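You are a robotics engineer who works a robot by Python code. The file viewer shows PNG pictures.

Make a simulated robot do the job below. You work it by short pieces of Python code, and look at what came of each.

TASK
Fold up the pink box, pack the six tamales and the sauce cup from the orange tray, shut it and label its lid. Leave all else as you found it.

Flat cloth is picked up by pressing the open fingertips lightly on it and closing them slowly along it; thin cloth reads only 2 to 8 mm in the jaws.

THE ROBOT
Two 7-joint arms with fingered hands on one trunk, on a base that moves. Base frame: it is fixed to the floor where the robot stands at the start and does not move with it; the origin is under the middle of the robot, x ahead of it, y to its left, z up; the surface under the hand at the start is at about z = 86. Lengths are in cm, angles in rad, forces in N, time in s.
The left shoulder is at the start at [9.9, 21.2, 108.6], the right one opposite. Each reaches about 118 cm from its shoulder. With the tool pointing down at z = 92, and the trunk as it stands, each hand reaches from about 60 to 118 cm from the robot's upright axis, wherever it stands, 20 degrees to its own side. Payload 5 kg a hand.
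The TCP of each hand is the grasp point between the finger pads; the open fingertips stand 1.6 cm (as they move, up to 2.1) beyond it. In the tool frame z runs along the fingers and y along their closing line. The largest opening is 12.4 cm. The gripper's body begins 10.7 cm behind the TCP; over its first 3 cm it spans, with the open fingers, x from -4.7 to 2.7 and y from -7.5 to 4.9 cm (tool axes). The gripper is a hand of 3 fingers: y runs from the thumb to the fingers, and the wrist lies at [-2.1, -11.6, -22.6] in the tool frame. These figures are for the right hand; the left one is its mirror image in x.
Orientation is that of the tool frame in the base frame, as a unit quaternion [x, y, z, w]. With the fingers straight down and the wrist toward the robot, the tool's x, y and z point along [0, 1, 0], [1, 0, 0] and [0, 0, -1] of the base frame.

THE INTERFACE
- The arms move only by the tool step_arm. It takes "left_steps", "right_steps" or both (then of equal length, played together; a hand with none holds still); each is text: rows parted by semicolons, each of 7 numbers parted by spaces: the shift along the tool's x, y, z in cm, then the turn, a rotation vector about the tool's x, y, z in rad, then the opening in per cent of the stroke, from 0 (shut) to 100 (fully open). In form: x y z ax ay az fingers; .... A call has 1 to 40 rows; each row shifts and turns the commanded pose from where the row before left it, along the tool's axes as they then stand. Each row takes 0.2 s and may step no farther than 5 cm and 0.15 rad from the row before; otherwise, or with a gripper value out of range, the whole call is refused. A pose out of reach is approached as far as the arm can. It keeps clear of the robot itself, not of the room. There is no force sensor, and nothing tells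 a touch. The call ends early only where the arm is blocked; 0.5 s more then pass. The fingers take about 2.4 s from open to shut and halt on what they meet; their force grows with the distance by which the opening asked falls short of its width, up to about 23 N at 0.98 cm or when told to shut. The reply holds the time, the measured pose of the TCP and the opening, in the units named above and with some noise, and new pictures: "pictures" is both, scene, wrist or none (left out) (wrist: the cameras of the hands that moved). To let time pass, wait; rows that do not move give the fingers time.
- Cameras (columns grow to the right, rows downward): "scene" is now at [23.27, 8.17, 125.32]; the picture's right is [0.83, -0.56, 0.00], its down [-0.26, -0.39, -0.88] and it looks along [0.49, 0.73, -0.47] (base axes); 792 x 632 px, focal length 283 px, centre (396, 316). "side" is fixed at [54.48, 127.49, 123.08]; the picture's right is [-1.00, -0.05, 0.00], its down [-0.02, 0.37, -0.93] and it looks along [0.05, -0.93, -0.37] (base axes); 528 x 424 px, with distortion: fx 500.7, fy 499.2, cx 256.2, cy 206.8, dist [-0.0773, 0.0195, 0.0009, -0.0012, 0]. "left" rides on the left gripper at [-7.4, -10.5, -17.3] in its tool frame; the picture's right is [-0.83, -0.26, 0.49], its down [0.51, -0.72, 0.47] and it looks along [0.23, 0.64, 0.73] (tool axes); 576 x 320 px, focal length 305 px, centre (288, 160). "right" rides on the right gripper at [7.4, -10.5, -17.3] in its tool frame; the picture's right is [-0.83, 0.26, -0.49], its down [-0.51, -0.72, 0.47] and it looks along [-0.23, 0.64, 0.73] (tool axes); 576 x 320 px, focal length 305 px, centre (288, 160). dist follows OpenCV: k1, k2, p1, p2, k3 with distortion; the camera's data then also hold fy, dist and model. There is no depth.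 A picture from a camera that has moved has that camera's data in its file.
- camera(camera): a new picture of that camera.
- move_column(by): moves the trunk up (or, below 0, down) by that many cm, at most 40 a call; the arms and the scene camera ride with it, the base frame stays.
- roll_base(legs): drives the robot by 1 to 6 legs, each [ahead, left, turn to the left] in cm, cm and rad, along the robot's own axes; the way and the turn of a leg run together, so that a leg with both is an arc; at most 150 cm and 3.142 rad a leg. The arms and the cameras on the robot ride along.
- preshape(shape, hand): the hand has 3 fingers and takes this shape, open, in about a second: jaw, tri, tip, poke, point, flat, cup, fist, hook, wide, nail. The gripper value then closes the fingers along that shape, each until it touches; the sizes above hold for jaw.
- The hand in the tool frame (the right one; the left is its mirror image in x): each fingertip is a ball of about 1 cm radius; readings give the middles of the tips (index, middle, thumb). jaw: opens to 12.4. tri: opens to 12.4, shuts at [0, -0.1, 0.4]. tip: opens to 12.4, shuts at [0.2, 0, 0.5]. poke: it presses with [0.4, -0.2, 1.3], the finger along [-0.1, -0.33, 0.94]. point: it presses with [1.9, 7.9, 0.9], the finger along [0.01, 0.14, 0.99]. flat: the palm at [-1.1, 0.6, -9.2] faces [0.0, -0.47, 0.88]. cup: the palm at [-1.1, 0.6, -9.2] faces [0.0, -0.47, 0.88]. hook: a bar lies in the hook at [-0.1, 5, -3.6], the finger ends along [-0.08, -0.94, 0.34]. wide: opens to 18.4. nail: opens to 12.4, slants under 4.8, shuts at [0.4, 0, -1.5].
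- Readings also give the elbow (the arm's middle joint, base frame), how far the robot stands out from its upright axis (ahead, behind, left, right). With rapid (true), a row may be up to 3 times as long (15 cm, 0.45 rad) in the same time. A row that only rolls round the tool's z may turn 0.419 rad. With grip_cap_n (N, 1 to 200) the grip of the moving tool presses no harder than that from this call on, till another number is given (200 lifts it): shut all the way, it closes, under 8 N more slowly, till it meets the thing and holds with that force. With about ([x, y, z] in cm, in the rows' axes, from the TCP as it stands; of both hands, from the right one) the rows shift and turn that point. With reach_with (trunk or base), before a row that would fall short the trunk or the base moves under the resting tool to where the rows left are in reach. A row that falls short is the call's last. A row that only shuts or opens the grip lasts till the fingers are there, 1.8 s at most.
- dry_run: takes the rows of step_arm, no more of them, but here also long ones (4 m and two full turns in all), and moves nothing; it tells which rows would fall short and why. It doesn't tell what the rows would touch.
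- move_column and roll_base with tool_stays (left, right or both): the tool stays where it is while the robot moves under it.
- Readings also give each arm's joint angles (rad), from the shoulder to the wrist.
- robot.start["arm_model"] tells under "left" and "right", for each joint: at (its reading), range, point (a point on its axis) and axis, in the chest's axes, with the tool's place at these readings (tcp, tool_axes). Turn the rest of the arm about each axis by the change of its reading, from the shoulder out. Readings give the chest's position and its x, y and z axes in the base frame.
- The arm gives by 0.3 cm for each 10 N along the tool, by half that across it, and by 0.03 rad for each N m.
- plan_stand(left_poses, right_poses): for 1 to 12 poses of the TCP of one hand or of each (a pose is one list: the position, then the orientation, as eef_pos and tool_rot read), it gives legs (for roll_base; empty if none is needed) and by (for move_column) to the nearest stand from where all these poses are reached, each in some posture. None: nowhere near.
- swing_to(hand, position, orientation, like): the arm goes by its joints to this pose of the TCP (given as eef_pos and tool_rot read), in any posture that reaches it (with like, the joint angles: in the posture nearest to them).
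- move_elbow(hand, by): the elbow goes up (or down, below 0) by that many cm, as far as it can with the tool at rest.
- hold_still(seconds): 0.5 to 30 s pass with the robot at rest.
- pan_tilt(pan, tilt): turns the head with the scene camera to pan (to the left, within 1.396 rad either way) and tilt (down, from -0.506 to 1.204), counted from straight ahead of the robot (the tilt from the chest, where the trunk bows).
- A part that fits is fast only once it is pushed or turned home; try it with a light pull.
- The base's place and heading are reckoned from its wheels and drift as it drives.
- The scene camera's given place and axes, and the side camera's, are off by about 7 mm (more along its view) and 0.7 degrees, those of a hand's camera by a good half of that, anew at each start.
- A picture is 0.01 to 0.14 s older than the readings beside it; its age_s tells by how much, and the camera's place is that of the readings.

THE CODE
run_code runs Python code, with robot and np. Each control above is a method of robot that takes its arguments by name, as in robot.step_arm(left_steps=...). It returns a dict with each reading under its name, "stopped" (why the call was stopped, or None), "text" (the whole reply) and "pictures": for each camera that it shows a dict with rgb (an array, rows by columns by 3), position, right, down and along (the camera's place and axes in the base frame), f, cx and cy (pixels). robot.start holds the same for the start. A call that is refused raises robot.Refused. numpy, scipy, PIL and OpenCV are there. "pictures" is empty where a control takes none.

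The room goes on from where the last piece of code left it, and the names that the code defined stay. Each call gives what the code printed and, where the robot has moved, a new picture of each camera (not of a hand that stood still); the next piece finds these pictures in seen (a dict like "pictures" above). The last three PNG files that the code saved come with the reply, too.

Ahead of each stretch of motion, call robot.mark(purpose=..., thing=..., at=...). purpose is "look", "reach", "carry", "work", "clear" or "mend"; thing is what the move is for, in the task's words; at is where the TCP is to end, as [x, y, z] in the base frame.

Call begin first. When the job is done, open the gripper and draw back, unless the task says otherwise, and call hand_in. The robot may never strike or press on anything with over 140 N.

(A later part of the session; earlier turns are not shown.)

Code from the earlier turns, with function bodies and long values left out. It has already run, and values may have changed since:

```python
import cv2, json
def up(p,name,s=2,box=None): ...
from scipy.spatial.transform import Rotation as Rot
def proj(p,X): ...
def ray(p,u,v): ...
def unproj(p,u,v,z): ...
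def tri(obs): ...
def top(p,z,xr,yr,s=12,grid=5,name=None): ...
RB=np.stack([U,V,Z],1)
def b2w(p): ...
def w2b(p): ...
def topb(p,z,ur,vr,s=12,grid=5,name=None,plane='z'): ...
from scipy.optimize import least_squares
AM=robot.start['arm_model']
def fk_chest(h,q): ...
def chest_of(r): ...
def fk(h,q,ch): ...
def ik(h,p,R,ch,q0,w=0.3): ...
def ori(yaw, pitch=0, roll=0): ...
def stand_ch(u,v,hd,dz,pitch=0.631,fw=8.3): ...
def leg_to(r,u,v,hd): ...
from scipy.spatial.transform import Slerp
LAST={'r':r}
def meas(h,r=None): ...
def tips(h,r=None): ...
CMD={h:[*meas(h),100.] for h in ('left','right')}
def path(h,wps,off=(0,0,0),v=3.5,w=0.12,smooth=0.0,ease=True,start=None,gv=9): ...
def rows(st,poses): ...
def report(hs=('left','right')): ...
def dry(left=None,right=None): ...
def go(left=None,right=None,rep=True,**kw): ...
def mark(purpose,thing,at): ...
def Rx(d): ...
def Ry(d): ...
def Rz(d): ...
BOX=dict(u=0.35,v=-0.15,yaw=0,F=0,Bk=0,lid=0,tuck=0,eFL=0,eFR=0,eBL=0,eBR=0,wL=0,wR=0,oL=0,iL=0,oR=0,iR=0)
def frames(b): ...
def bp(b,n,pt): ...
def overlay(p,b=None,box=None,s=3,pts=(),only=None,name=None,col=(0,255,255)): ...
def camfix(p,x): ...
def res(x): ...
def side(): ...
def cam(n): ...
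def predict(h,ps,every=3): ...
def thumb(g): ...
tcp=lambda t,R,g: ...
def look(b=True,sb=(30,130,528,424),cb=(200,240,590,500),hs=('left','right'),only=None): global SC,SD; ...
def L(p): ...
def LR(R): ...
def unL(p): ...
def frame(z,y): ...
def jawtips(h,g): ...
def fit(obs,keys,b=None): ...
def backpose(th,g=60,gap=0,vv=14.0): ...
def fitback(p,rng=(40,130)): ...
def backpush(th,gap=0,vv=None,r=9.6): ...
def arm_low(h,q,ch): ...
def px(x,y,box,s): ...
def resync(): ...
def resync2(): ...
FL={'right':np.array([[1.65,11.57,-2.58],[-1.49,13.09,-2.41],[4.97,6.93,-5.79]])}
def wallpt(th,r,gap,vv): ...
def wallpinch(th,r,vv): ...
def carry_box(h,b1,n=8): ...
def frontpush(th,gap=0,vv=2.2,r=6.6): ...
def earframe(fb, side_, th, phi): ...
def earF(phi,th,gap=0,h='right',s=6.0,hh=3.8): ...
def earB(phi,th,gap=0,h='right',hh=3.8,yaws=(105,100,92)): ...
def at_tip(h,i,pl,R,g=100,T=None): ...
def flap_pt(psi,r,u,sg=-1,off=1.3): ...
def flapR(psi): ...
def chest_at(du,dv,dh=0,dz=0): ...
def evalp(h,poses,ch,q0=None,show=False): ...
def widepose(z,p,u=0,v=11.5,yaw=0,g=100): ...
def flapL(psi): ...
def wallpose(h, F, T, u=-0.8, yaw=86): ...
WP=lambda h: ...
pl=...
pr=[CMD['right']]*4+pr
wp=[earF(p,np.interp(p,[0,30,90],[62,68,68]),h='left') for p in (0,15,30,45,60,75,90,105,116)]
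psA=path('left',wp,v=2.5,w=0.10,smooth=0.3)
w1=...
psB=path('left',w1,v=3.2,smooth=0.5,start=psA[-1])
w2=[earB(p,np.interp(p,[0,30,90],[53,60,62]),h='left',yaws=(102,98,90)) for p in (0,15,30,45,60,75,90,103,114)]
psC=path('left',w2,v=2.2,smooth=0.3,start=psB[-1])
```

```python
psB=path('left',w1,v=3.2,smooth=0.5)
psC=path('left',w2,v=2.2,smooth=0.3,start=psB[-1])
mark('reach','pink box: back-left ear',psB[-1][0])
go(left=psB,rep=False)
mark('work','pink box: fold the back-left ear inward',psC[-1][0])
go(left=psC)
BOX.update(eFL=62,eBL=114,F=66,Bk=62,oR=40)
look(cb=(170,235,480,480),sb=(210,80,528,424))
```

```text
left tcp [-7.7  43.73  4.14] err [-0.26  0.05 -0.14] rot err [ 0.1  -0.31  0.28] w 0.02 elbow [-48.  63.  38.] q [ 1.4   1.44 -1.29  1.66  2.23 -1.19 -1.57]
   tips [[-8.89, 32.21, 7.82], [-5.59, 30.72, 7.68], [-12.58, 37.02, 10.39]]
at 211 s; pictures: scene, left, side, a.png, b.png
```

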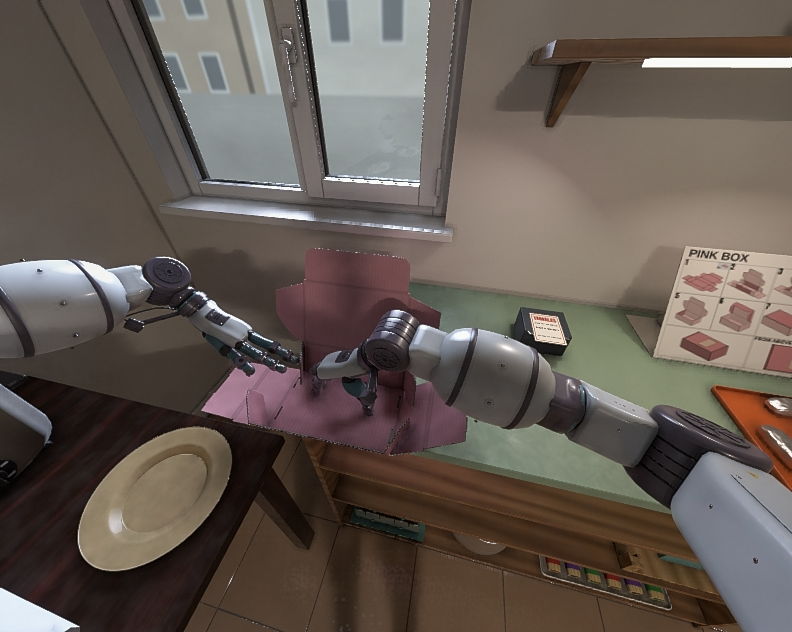

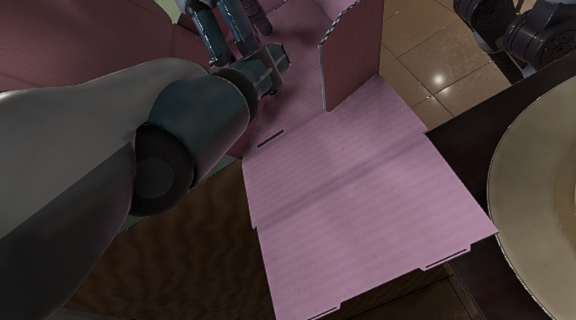

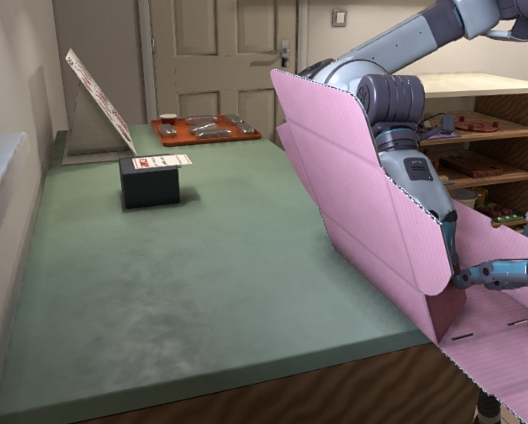

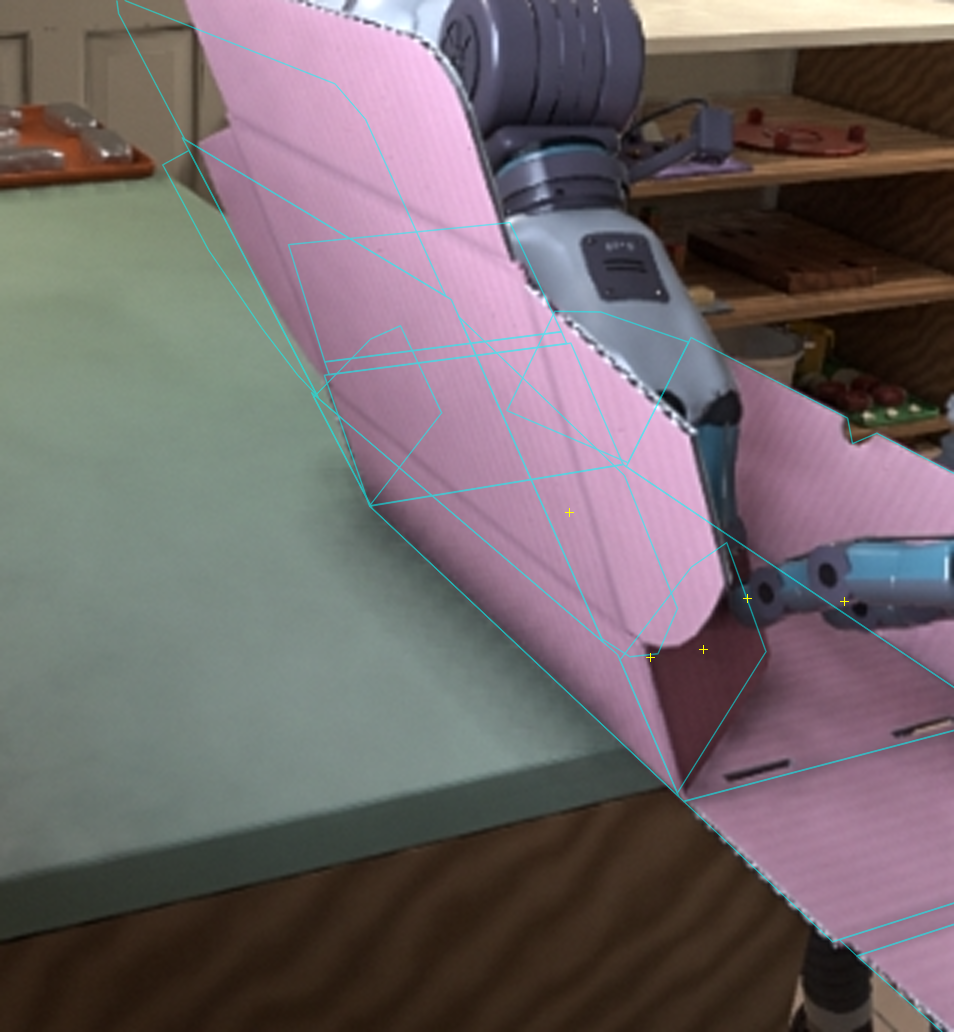

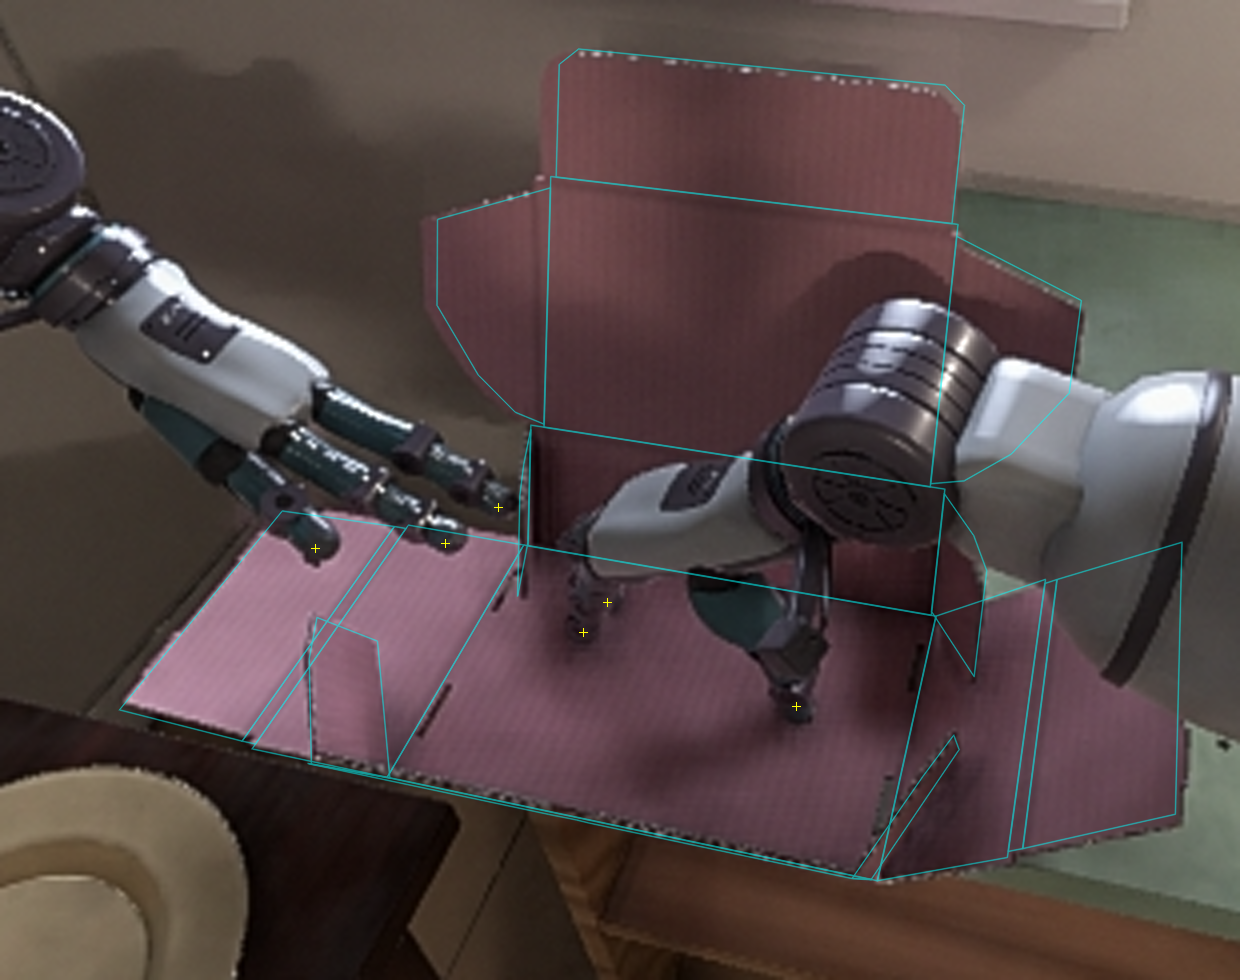

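```python
def flapL(psi):
    u=np.interp(psi,[0,20,45,70,100],[-6.6,-6.2,-5.5,-4.6,-3.8]);yaw=np.interp(psi,[0,20,45,70,100],[45,52,68,81,88]);pit=np.interp(psi,[0,45,100],[18,15,8])
    return at_tip('left',1,flap_pt(psi,7.2,u,sg=1,off=1.35),ori(-yaw,pit))
w1=[at_tip('left',1,(5.3,20,7.2),ori(-88,5)),at_tip('left',1,(-1,25,6),ori(-70,10)),at_tip('left',1,(-10.8,24.5,2.5),ori(-50,17)),at_tip('left',1,(-10.5,24,-2.3),ori(-45,18)),at_tip('left',1,(-6.6,21.0,-2.4),ori(-45,18))]
psA=path('left',w1,v=3.5,smooth=0.4)
psB=path('left',[flapL(p) for p in (0,10,20,32,45,58,70,82,93)],v=2.0,w=0.1,smooth=0.3,start=psA[-1])
for ps in (psA,psB):
    for p,R,g in ps[0::2]: print([unL(p+R@t).round(1).tolist() for t in FL['left']])
    print()
w3=[at_tip('left',1,(-4.2,18.5,6.5),ori(-86,8)),at_tip('left',1,(-4.2,25,4.5),ori(-84,8))]
psC=path('left',w3,v=3,smooth=0.4,start=psB[-1])
psD=path('left',[widepose(3,30,v=27),widepose(1,30,v=17),widepose(1,30,v=10)],start=psC[-1])
predict('left',psA+psB+psC+psD,4)
dry(left=psA+psB)
```

```text
[[2.2, 14.9, 7.6], [5.3, 13.3, 7.5], [-1.2, 19.7, 10.5]]
[[2.0, 20.3, 7.3], [5.1, 18.8, 7.2], [-1.5, 25.1, 10.1]]
[[-1.2, 23.3, 6.6], [2.1, 22.4, 6.6], [-5.5, 27.6, 9.1]]
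[[-5.3, 25.1, 5.6], [-1.8, 24.8, 5.7], [-10.3, 28.6, 7.9]]
[[-9.7, 24.3, 3.9], [-6.2, 24.6, 4.1], [-15.3, 27.1, 5.9]]
[[-13.7, 23.6, 1.8], [-10.4, 24.5, 2.1], [-19.7, 25.6, 3.5]]
[[-12.5, 21.9, -2.5], [-9.2, 23.1, -2.2], [-18.7, 23.4, -0.9]]
[[-9.9, 19.8, -2.7], [-6.6, 21.0, -2.4], [-16.0, 21.3, -1.1]]

[[-9.9, 19.8, -2.1], [-6.6, 21.0, -1.8], [-16.0, 21.3, -0.5]]
[[-9.7, 20.2, 0.4], [-6.3, 21.0, 0.7], [-15.7, 22.2, 2.1]]
[[-9.3, 20.2, 2.6], [-5.8, 20.5, 2.8], [-14.9, 23.2, 4.4]]
[[-8.8, 19.8, 4.4], [-5.4, 19.5, 4.6], [-13.8, 23.6, 6.4]]
[[-8.1, 18.6, 6.1], [-4.7, 17.7, 6.3], [-12.2, 23.2, 8.3]]
[[-7.4, 16.5, 7.2], [-4.1, 15.3, 7.3], [-11.1, 21.4, 9.6]]

0 [-7.6 44.8  4.2] [ 1.39  1.44 -1.29  1.63  2.24 -1.21 -1.59] e 0.00 m 0.63 bulb,elb,wr [-19.  61.  30.] [-48.  63.  38.] [-6. 58. 26.]
4 [-13.5  52.9   2.5] [ 1.31  1.6  -1.36  1.59  2.45 -1.1  -1.75] e 0.00 m 0.41 bulb,elb,wr [-28.  67.  29.] [-55.  63.  42.] [-15.  67.  23.]
8 [-25.4  52.1  -1.4] [ 1.34  1.85 -1.7   1.82  2.86 -0.75 -2.01] e 0.01 m 0.00 bulb,elb,wr [-43.  67.  27.] [-65.  63.  48.] [-33.  67.  18.]
12 [-30.1  47.9  -8.6] [ 1.94  1.97 -2.36  1.91  2.86 -0.53 -2.06] e 0.00 m 0.00 bulb,elb,wr [-52.  62.  19.] [-73.  61.  41.] [-42.  62.   9.]
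16 [-27.1  46.3  -7. ] [ 1.92  1.93 -2.3   1.95  2.82 -0.5  -1.97] e 0.00 m 0.04 bulb,elb,wr [-49.  62.  20.] [-71.  61.  41.] [-38.  60.  11.]
20 [-23.6  48.2  -2.1] [ 1.83  1.82 -2.06  1.83  2.62 -0.82 -1.84] e 0.00 m 0.24 bulb,elb,wr [-41.  65.  25.] [-66.  63.  42.] [-30.  64.  17.]
24 [-18.7  46.6   2.2] [ 1.86  1.68 -1.92  1.78  2.42 -1.07 -1.75] e 0.00 m 0.44 bulb,elb,wr [-32.  64.  28.] [-59.  63.  42.] [-19.  62.  22.]
28 [-18.   48.    2.5] [ 1.87  1.66 -1.9   1.75  2.38 -1.13 -1.74] e 0.00 m 0.49 bulb,elb,wr [-30.  64.  29.] [-58.  64.  42.] [-17.  63.  23.]
32 [-18.8  55.5   0.3] [ 1.85  1.65 -1.94  1.57  2.44 -1.19 -1.89] e 0.00 m 0.42 bulb,elb,wr [-31.  69.  28.] [-58.  64.  42.] [-19.  70.  21.]
36 [-17.2  53.4   0.9] [ 1.83  1.61 -1.97  1.51  2.64 -1.17 -1.67] e 0.00 m 0.22 bulb,elb,wr [-30.  70.  26.] [-56.  63.  41.] [-18.  71.  19.]
40 [-15.1  50.5   1.6] [ 2.18  1.61 -2.37  1.5   2.86 -1.07 -1.38] e 0.06 m 0.00 bulb,elb,wr [-31.  70.  24.] [-55.  63.  40.] [-19.  71.  16.]
44 [-13.   47.7   2.4] [ 2.43  1.72 -2.57  1.61  2.86 -0.87 -0.95] e 1.38 m 0.00 bulb,elb,wr [-34.  68.  22.] [-60.  63.  38.] [-22.  68.  15.]
48 [-11.2  42.4   2.4] [ 2.41  1.77 -2.57  1.78  2.86 -0.6  -0.62] e 1.88 m 0.00 bulb,elb,wr [-36.  63.  21.] [-62.  63.  37.] [-24.  62.  14.]
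52 [-10.7  29.7   1. ] [ 2.32  1.67 -2.57  2.02  2.86 -0.28 -0.58] e 3.83 m 0.00 bulb,elb,wr [-34.  55.  22.] [-58.  63.  39.] [-24.  49.  15.]
53 [-10.7  28.5   1. ] [ 2.32  1.65 -2.57  2.05  2.86 -0.25 -0.57] e 4.01 m 0.00 bulb,elb,wr [-34.  54.  22.] [-58.  63.  39.] [-24.  48.  15.]
left 27 every row is in reach
left fingertips at the last pose, as now bent (base frame): [[21.2, 74.3, 93.8], [24.6, 74.3, 93.6], [15.8, 77.6, 95.9]]
at 213 s; pictures: scene, side
```

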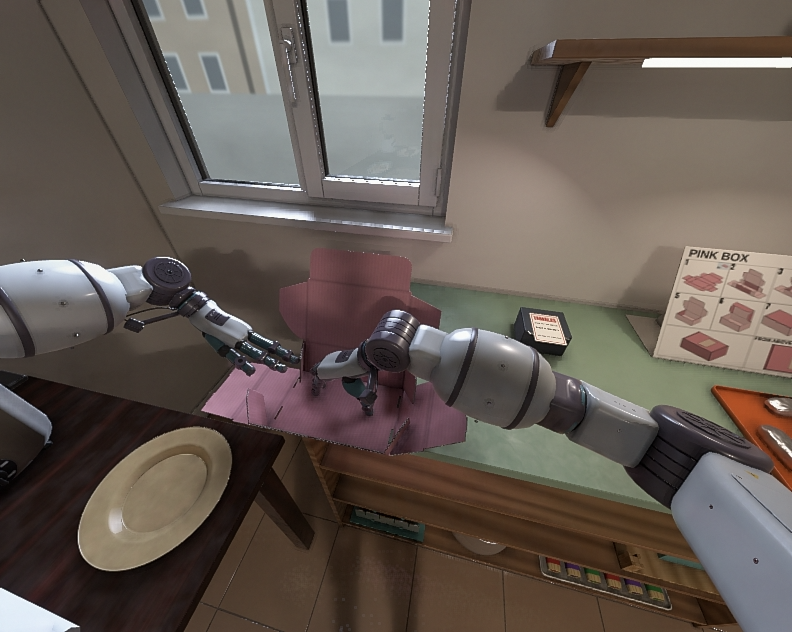

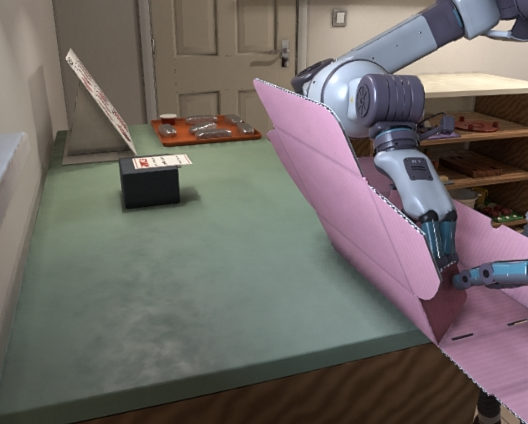

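```python
def q_elbow(h,pose,z,q=None,ch=None):
    r=LAST['r'];q=np.array(r[h+'_joint angles']) if q is None else q;ch=ch or chest_of(r);rg=np.array(AM[h]['range'])
    p=b2w(pose[0]);R=RB@pose[1];z0=w2b(fk(h,q,ch)[2][3])[2]
    for zz in np.linspace(z0,z,8):
        q0=np.clip(q,rg[:,0]+1e-3,rg[:,1]-1e-3)
        def f(q):
            pp,RR,pts=fk(h,q,ch);return np.r_[pp-p,30*Rot.from_matrix(R.T@RR).as_rotvec(),0.3*(w2b(pts[3])[2]-zz),0.05*(q-q0)]
        q=least_squares(f,q0,bounds=(rg[:,0],rg[:,1])).x
    return q
def predq(h,ps,q,every=3,ch=None):
    ch=ch or chest_of(LAST['r'])
    for i,(p,R,g) in enumerate(ps):
        q,e,m=ik(h,b2w(p),RB@R,ch,q)
        if every and (i%every==0 or i==len(ps)-1): print(i,p.round(1),q,'e %.2f m %.2f'%(e,m),*[x.round(0) for x in arm_low(h,q,ch)])
    return q
for z in (24,16):
    q=q_elbow('left',CMD['left'],z);print('elbow',z,q)
    predq('left',psA+psB+psC+psD,q,6)
```

```text
elbow 24 [ 0.56  1.16 -0.13  1.65  1.87 -1.52 -1.39]
0 [-7.6 44.8  4.2] [ 0.55  1.17 -0.12  1.63  1.88 -1.52 -1.41] e 0.00 m 0.48 [-20.  60.  25.] [-50.  59.  24.] [-6. 58. 26.]
6 [-19.5  53.9   0.9] [-0.12  0.98  0.61  1.69  1.89 -1.46 -1.38] e 0.00 m 0.55 [-38.  66.  20.] [-66.  57.  20.] [-24.  69.  21.]
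12 [-30.1  47.9  -8.6] [-0.34  0.54  0.77  1.91  1.74 -1.23 -1.31] e 0.00 m 0.60 [-55.  56.   9.] [-82.  42.  11.] [-42.  62.   9.]
18 [-25.6  47.5  -4.2] [-0.26  0.69  0.72  1.9   1.78 -1.32 -1.27] e 0.00 m 0.61 [-48.  59.  13.] [-76.  48.  13.] [-35.  63.  14.]
24 [-18.7  46.6   2.2] [-0.    1.02  0.45  1.78  1.9  -1.55 -1.42] e 0.00 m 0.46 [-33.  62.  21.] [-63.  57.  20.] [-19.  62.  22.]
30 [-18.5  53.    1.1] [ 0.02  1.07  0.44  1.64  1.9  -1.61 -1.54] e 0.00 m 0.40 [-32.  66.  21.] [-62.  58.  21.] [-18.  68.  22.]
36 [-17.2  53.4   0.9] [ 0.09  1.06  0.39  1.51  2.   -1.57 -1.29] e 0.00 m 0.44 [-32.  68.  19.] [-60.  58.  20.] [-18.  71.  19.]
42 [-14.1  49.1   2. ] [ 0.05  0.99  0.4   1.52  2.13 -1.34 -0.7 ] e 0.00 m 0.67 [-34.  67.  15.] [-62.  56.  18.] [-20.  70.  15.]
48 [-11.2  42.4   2.4] [-0.1   0.93  0.41  1.73  2.11 -0.95 -0.12] e 0.00 m 0.75 [-38.  61.  13.] [-67.  55.  17.] [-24.  62.  12.]
53 [-10.7  28.5   1. ] [-0.08  0.93  0.21  1.96  1.92 -0.68  0.08] e 0.00 m 0.55 [-37.  51.  12.] [-67.  54.  16.] [-23.  49.  10.]
elbow 16 [ 0.55  0.95  0.09  1.65  1.68 -1.74 -1.35]
0 [-7.6 44.8  4.2] [ 0.55  0.96  0.1   1.63  1.69 -1.75 -1.37] e 0.00 m 0.26 [-20.  58.  22.] [-49.  55.  16.] [-6. 58. 26.]
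6 [-19.5  53.9   0.9] [ 0.08  0.82  0.65  1.69  1.7  -1.68 -1.33] e 0.00 m 0.33 [-37.  64.  17.] [-64.  52.  12.] [-24.  69.  21.]
12 [-30.1  47.9  -8.6] [-0.15  0.38  0.86  1.91  1.58 -1.47 -1.28] e 0.00 m 0.54 [-53.  54.   7.] [-78.  36.   5.] [-42.  62.   9.]
18 [-25.6  47.5  -4.2] [-0.07  0.52  0.79  1.9   1.62 -1.55 -1.24] e 0.00 m 0.45 [-47.  57.  11.] [-73.  42.   6.] [-35.  63.  14.]
24 [-18.7  46.6   2.2] [ 0.17  0.83  0.51  1.78  1.73 -1.78 -1.36] e 0.00 m 0.23 [-32.  60.  18.] [-61.  52.  12.] [-19.  62.  22.]
30 [-18.5  53.    1.1] [ 0.19  0.89  0.51  1.64  1.71 -1.82 -1.49] e 0.00 m 0.18 [-31.  64.  19.] [-60.  54.  14.] [-18.  68.  22.]
36 [-17.2  53.4   0.9] [ 0.24  0.87  0.5   1.51  1.78 -1.79 -1.22] e 0.00 m 0.22 [-31.  66.  16.] [-58.  53.  13.] [-18.  71.  19.]
42 [-14.1  49.1   2. ] [ 0.23  0.77  0.54  1.52  1.85 -1.58 -0.59] e 0.00 m 0.42 [-33.  65.  12.] [-59.  50.  10.] [-20.  70.  15.]
48 [-11.2  42.4   2.4] [ 0.12  0.63  0.57  1.73  1.76 -1.29  0.02] e 0.00 m 0.72 [-37.  58.   9.] [-64.  45.   6.] [-24.  62.  12.]
53 [-10.7  28.5   1. ] [ 0.09  0.52  0.42  1.96  1.57 -1.14  0.18] e 0.00 m 0.55 [-37.  47.   7.] [-66.  40.   3.] [-23.  49.  10.]
at 213 s; pictures: none, as the robot has not moved
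```

```python
def cmdcheck(h):
    t=robot.dry_run(**{h+'_steps':"0 0 0 0 0 0 %.1f"%CMD[h][2]})['text']
    X=w2b(json.loads(t.split('(base frame):')[1].split('\n')[0]));T=np.array(LAST['r'][h+'_fingertips'])
    d=(X-(CMD[h][0]+T@CMD[h][1].T));print(h,'robot cmd - my cmd',d.mean(0),'spread',np.abs(d-d.mean(0)).max().round(2));return d.mean(0)
mark('reach','pink box: under the left side flap',psA[-1][0])
LAST['r']=robot.move_elbow(hand='left',by=-14);print(LAST['r']['stopped']);report()
d=cmdcheck('left');cmdcheck('right');CMD['left'][0]=CMD['left'][0]+d
psA=path('left',w1,v=3.5,smooth=0.4)
go(left=psA)
psB=path('left',[flapL(p) for p in (0,10,20,32,45,58,70,82,93,102)],v=2.0,w=0.1,smooth=0.3)
mark('work','pink box: raise the left outer wall',psB[-1][0])
go(left=psB)
BOX.update(eFL=98,eBL=98,oL=99,F=60,Bk=55,oR=42)
look(cb=(170,235,480,480),sb=(210,80,528,424))
```

```text
None
left tcp [-7.44 43.72  4.25] err [ 0.    0.04 -0.03] rot err [-0.11 -0.16  0.16] w 0.02 elbow [-50.  60.  25.] q [ 0.56  1.18 -0.16  1.65  1.9  -1.49 -1.41]
   tips [[-8.55, 32.19, 7.8], [-5.36, 31.01, 7.51], [-12.32, 37.04, 10.54]]
right tcp [-8.93 17.81  1.71] err [0.26 0.11 0.81] rot err [ 1.46 -0.58  0.19] w 11.4 elbow [-16. -38.  19.] q [ 1.43  0.3  -1.39  1.86  1.03 -1.05  0.07]
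   tips [[-8.65, 24.92, 1.5], [-6.23, 24.76, 1.41], [-10.05, 11.34, 1.31]]
left robot cmd - my cmd [ 0.   -0.1   0.01] spread 0.07
right robot cmd - my cmd [-0.03 -0.08 -0.09] spread 0.13
left tcp [-27.25  45.82  -8.69] err [ 0.09 -0.17  0.05] rot err [ 0.22  0.12 -0.09] w 0.02 elbow [-80.  44.  12.] q [-0.34  0.59  0.69  1.94  1.73 -1.13 -1.26]
   tips [[-20.76, 37.66, -2.54], [-17.64, 39.0, -2.46], [-27.21, 38.78, -1.05]]
left tcp [-16.91  44.24   3.31] err [ 0.15 -0.1   0.04] rot err [-0.08  0.02 -0.08] w 0.02 elbow [-60.  60.  24.] q [ 0.05  1.13  0.33  1.81  1.94 -1.49 -1.42]
   tips [[-17.65, 32.96, 7.65], [-14.43, 31.84, 7.3], [-21.58, 37.86, 10.04]]
at 222 s; pictures: scene, left, side, a.png, b.png
```

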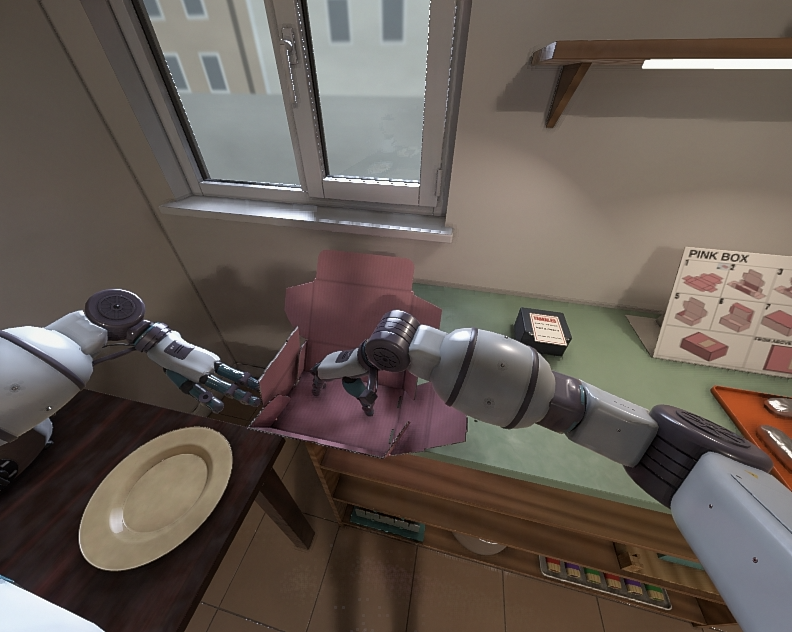

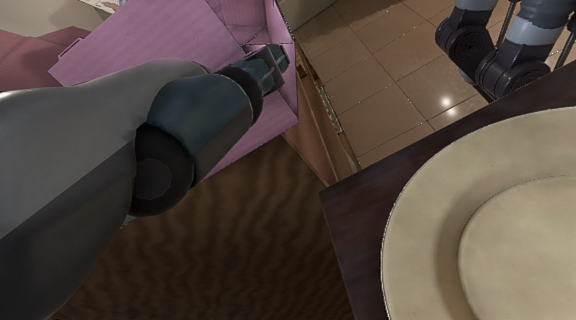

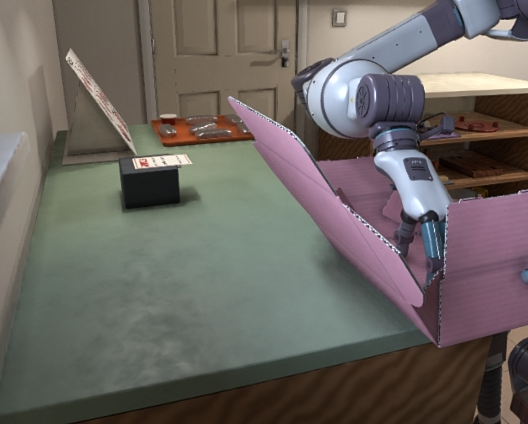

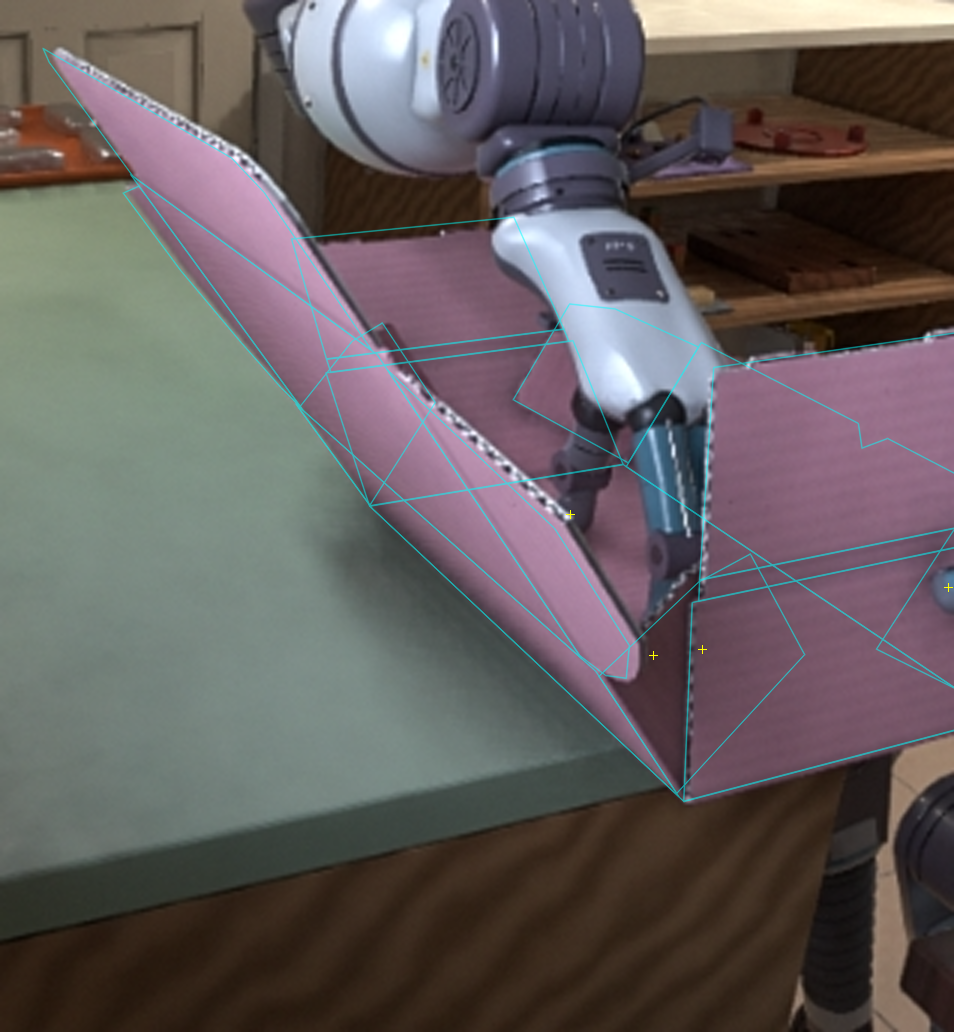

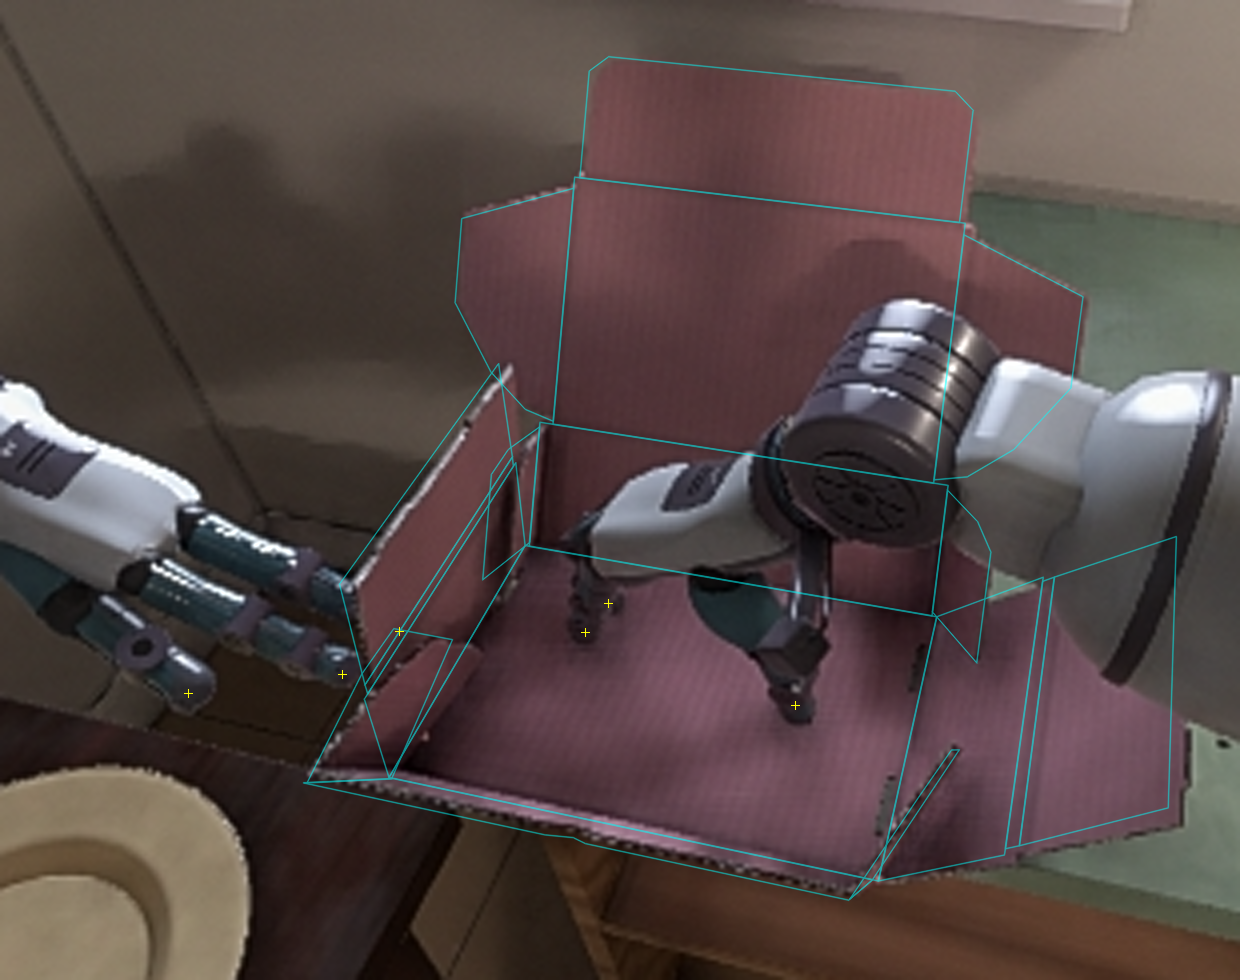

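```python
w3=[at_tip('left',1,(-4.0,18.0,6.7),ori(-87,8)),at_tip('left',1,(-4.0,24,4.6),ori(-84,8))]
psC=path('left',w3,v=3,smooth=0.4)
mark('reach','pink box: both long walls at the left end',widepose(1,25,v=10)[0])
go(left=psC,rep=False)
LAST['r']=robot.preshape(shape='wide',hand='left');print(LAST['r']['left_fingertips'],LAST['r']['left_gripper_width'])
psD=path('left',[widepose(1.5,25,v=24)],w=0.14)
for p,R,g in psD[::2]: print([unL(p+R@np.array(t)).round(1).tolist() for t in LAST['r']['left_fingertips']])
predict('left',psD,4)
```

```text
[[-0.96, 10.12, -2.01], [1.5, 10.4, -1.82], [-1.24, -9.32, -1.08]] 15.33
[[-6.2, 26.4, 4.0], [-3.7, 26.4, 3.8], [-9.1, 45.2, 0.1]]
[[-3.3, 25.4, 5.0], [-0.9, 25.8, 4.5], [-9.7, 43.0, -0.4]]
[[-0.0, 24.8, 5.7], [2.2, 25.5, 4.8], [-10.3, 40.1, -0.5]]
[[3.0, 24.6, 6.0], [4.9, 25.5, 4.7], [-10.7, 36.8, -0.3]]
[[5.7, 24.7, 5.7], [7.2, 25.8, 4.1], [-10.9, 33.4, 0.3]]
[[7.9, 25.0, 5.0], [8.9, 26.1, 3.0], [-10.6, 29.8, 1.2]]
[[9.5, 25.3, 3.9], [10.0, 26.3, 1.7], [-9.9, 26.3, 2.4]]
[[10.1, 25.4, 3.2], [10.4, 26.3, 0.9], [-9.3, 24.5, 3.1]]
0 [-18.4  54.2   0.4] [-0.    1.12  0.41  1.58  1.97 -1.56 -1.55] e 0.00 m 0.45 bulb,elb,wr [-32.  67.  21.] [-61.  59.  23.] [-18.  69.  21.]
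4 [-16.3  50.8   0.7] [ 0.08  1.1   0.31  1.51  2.12 -1.48 -1.18] e 0.00 m 0.53 bulb,elb,wr [-31.  68.  18.] [-60.  59.  22.] [-18.  70.  17.]
8 [-14.1  47.1   1.1] [ 0.04  1.04  0.31  1.52  2.23 -1.3  -0.77] e 0.00 m 0.63 bulb,elb,wr [-33.  66.  14.] [-62.  57.  19.] [-20.  69.  13.]
12 [-11.8  43.4   1.4] [-0.07  0.99  0.33  1.63  2.3  -1.01 -0.35] e 0.00 m 0.56 bulb,elb,wr [-36.  63.  12.] [-65.  56.  18.] [-23.  65.  10.]
14 [-11.2  42.4   1.5] [-0.11  0.98  0.33  1.67  2.31 -0.91 -0.23] e 0.00 m 0.56 bulb,elb,wr [-37.  62.  12.] [-66.  56.  19.] [-24.  63.   9.]
at 225 s; pictures: scene, left, side
```

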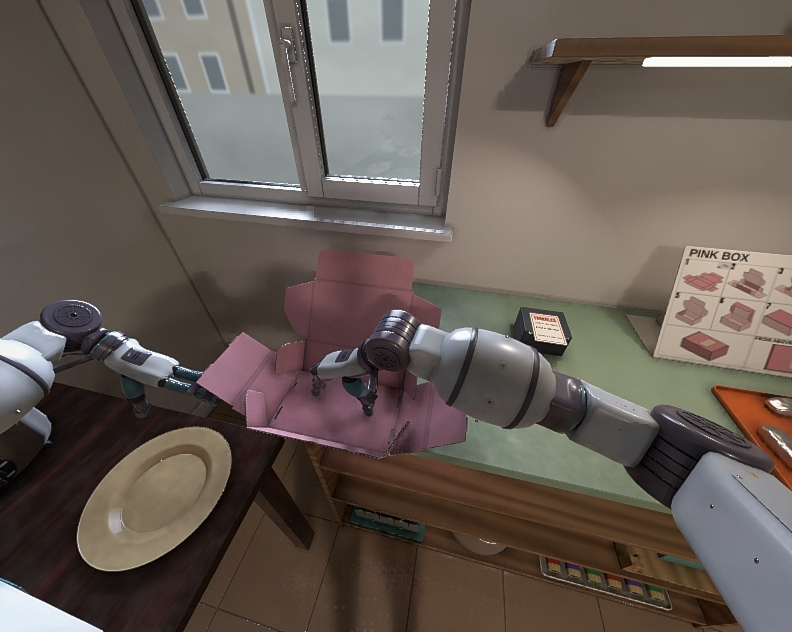

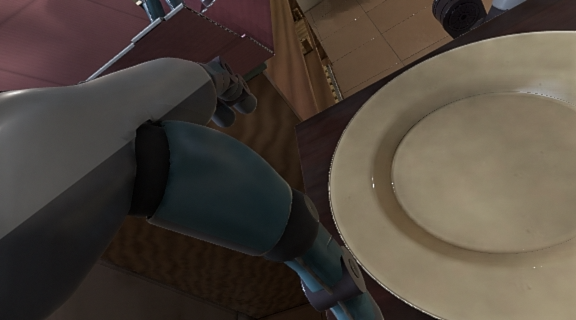

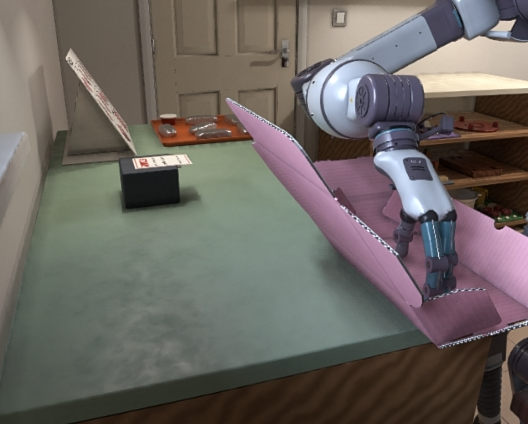

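```python
psD=path('left',[widepose(0.0,25,v=19)],w=0.14)
psD=path('left',[(L((-4,30,0)),Slerp([0,1],Rot.from_matrix([CMD['left'][1],widepose(0,25)[1]]))(0.55).as_matrix()),widepose(0.0,25,v=20)],w=0.14,smooth=1.0)
for p,R,g in psD[::2]: print([unL(p+R@np.array(t)).round(1).tolist() for t in [[-0.96,10.3,-2],[1.5,10.3,-2],[0,-10.3,-2]]])
go(left=psD)
print(LAST['r']['left_fingertips'],unL(tips('left')))
BOX.update(eFL=62,eBL=62,oL=45,F=63,Bk=55,oR=39)
look(cb=(60,235,420,500),sb=(210,80,528,424))
```

```text
[[-6.2, 26.2, 4.0], [-3.7, 26.5, 3.9], [-8.1, 46.5, 0.7]]
[[-3.5, 25.4, 4.7], [-1.2, 26.1, 4.3], [-9.1, 44.6, -0.2]]
[[-0.5, 24.9, 5.2], [1.6, 25.9, 4.4], [-10.2, 42.0, -0.9]]
[[2.4, 24.7, 5.2], [4.1, 26.0, 3.9], [-11.1, 38.9, -1.3]]
[[5.1, 24.3, 4.7], [6.3, 25.6, 3.1], [-11.6, 34.8, -1.2]]
[[7.6, 23.2, 3.8], [8.3, 24.5, 1.9], [-11.5, 29.8, -0.7]]
[[9.5, 22.0, 2.5], [9.8, 23.2, 0.4], [-10.8, 24.6, 0.2]]
[[10.3, 21.4, 1.7], [10.3, 22.4, -0.5], [-10.3, 21.8, 0.8]]
left tcp [-11.11  38.66   0.17] err [-0.03  0.21  0.17] rot err [ 0.2  -0.04 -0.26] w 18.38 elbow [-67.  55.  17.] q [-0.1   0.95  0.28  1.73  2.25 -0.85 -0.2 ]
   tips [[-1.08, 40.53, 1.76], [-1.05, 41.38, -0.39], [-21.47, 40.06, 1.03]]
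[[-0.8, 10.09, -2.02], [1.51, 10.15, -1.87], [-0.02, -10.3, -1.99]] [[ 10.07  21.66   1.76]
 [ 10.14  22.5   -0.39]
 [-10.31  22.06   1.03]]
at 230 s; pictures: scene, left, side, a.png, b.png
```

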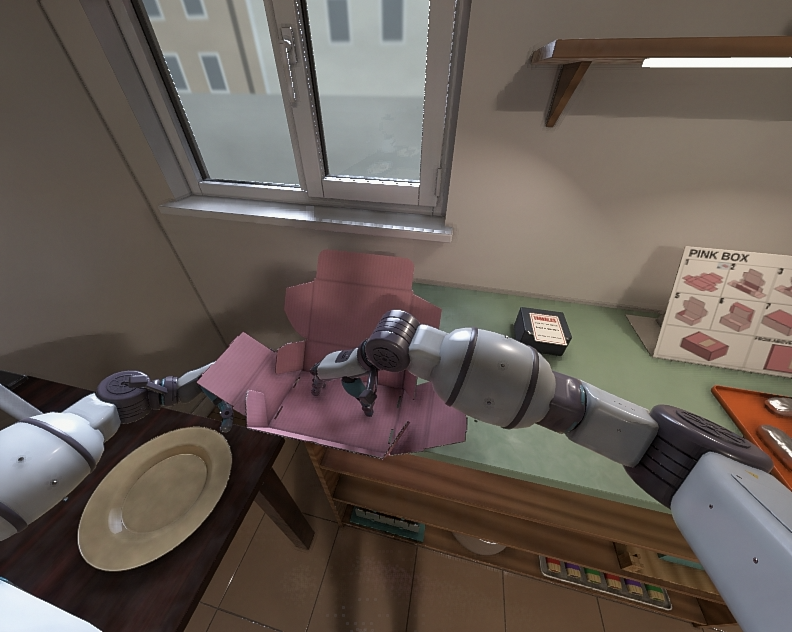

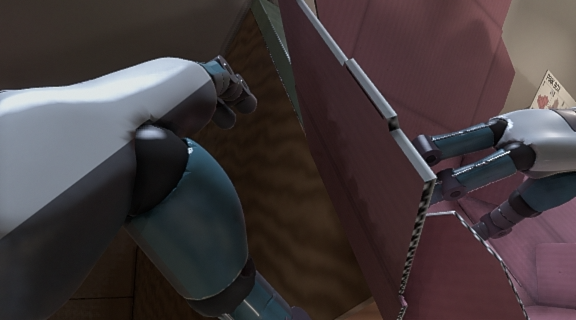

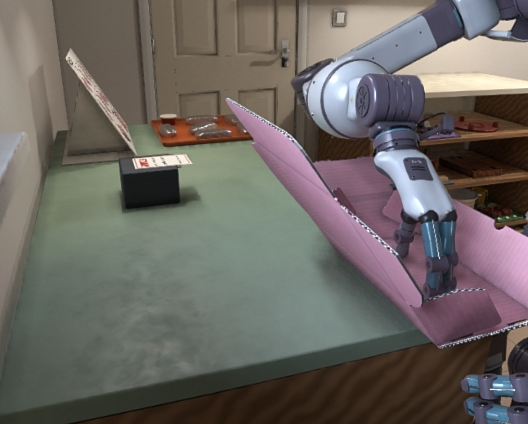

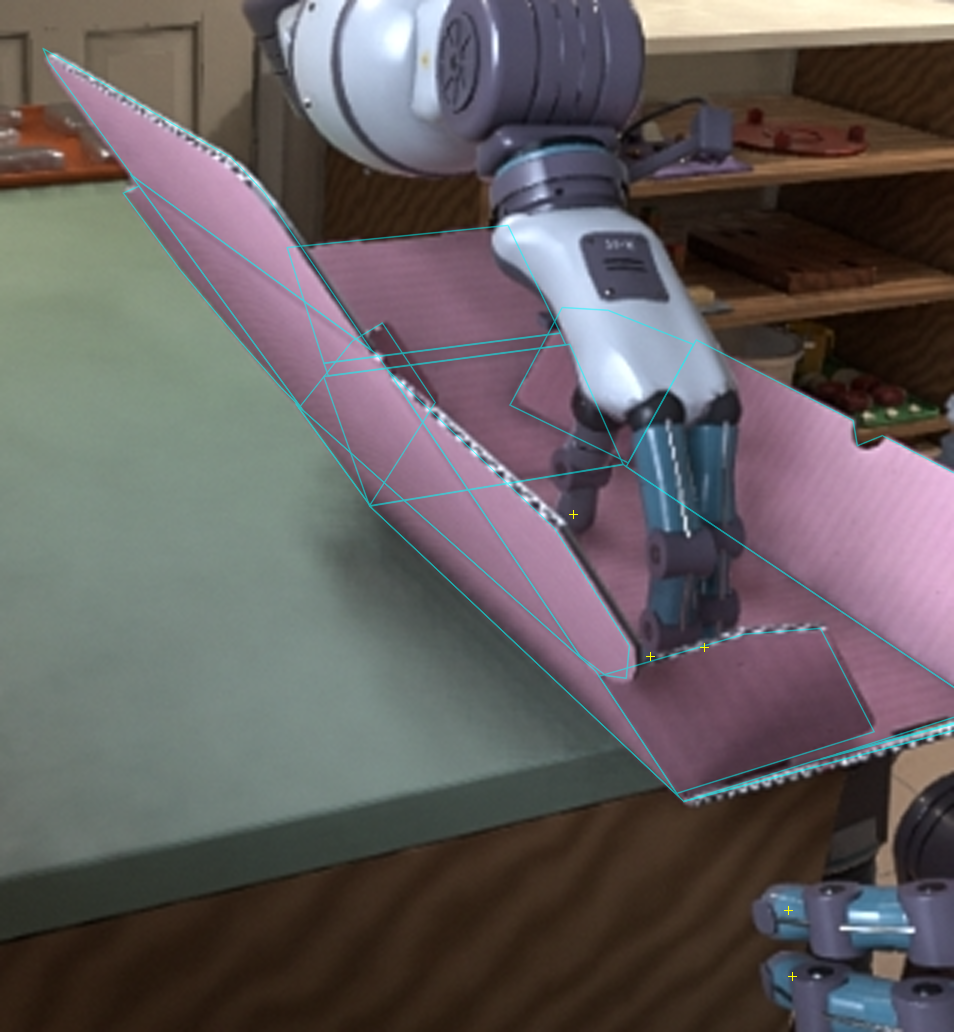

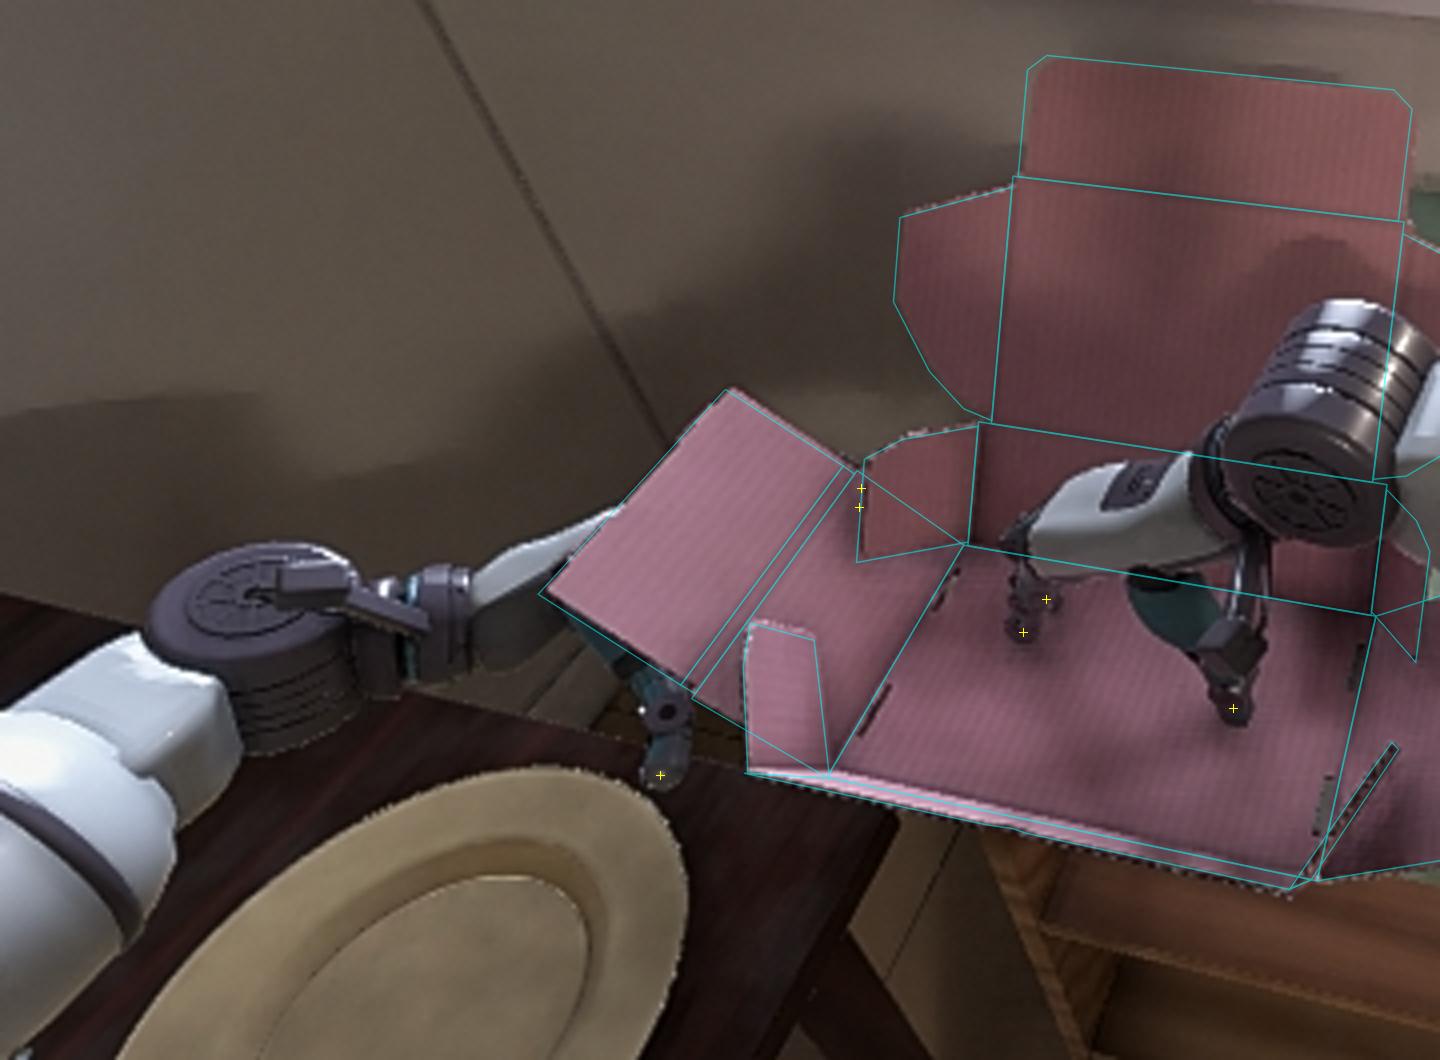

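```python
psE=path('left',[widepose(-0.7,25,u=0.45,v=14.5),widepose(-0.7,25,u=0.45,v=10.6)],v=1.6,smooth=0.3)
psF=path('left',[widepose(0.3,25,u=0.3,v=9.8),widepose(3.0,25,u=0.1,v=9.4)],v=0.8,start=psE[-1],smooth=0.3)
mark('work','pink box: stand both long walls up',psF[-1][0])
go(left=psE)
print(unL(tips('left')))
BOX.update(oL=60,eFL=72,eBL=68)
look(cb=(100,235,480,500),sb=(210,80,528,424))
```

```text
left tcp [-10.32  29.47  -0.59] err [-0.09  0.4   0.11] rot err [-0.11 -0.1  -0.57] w 18.39 elbow [-65.  55.  16.] q [-0.05  0.95  0.13  1.87  2.15 -0.67 -0.11]
   tips [[-0.28, 31.16, 0.94], [-0.25, 32.13, -1.16], [-20.81, 31.06, 0.02]]
[[ 10.47  12.26   0.94]
 [ 10.55  13.23  -1.16]
 [-10.04  13.03   0.02]]
at 232 s; pictures: scene, left, side, a.png, b.png
```

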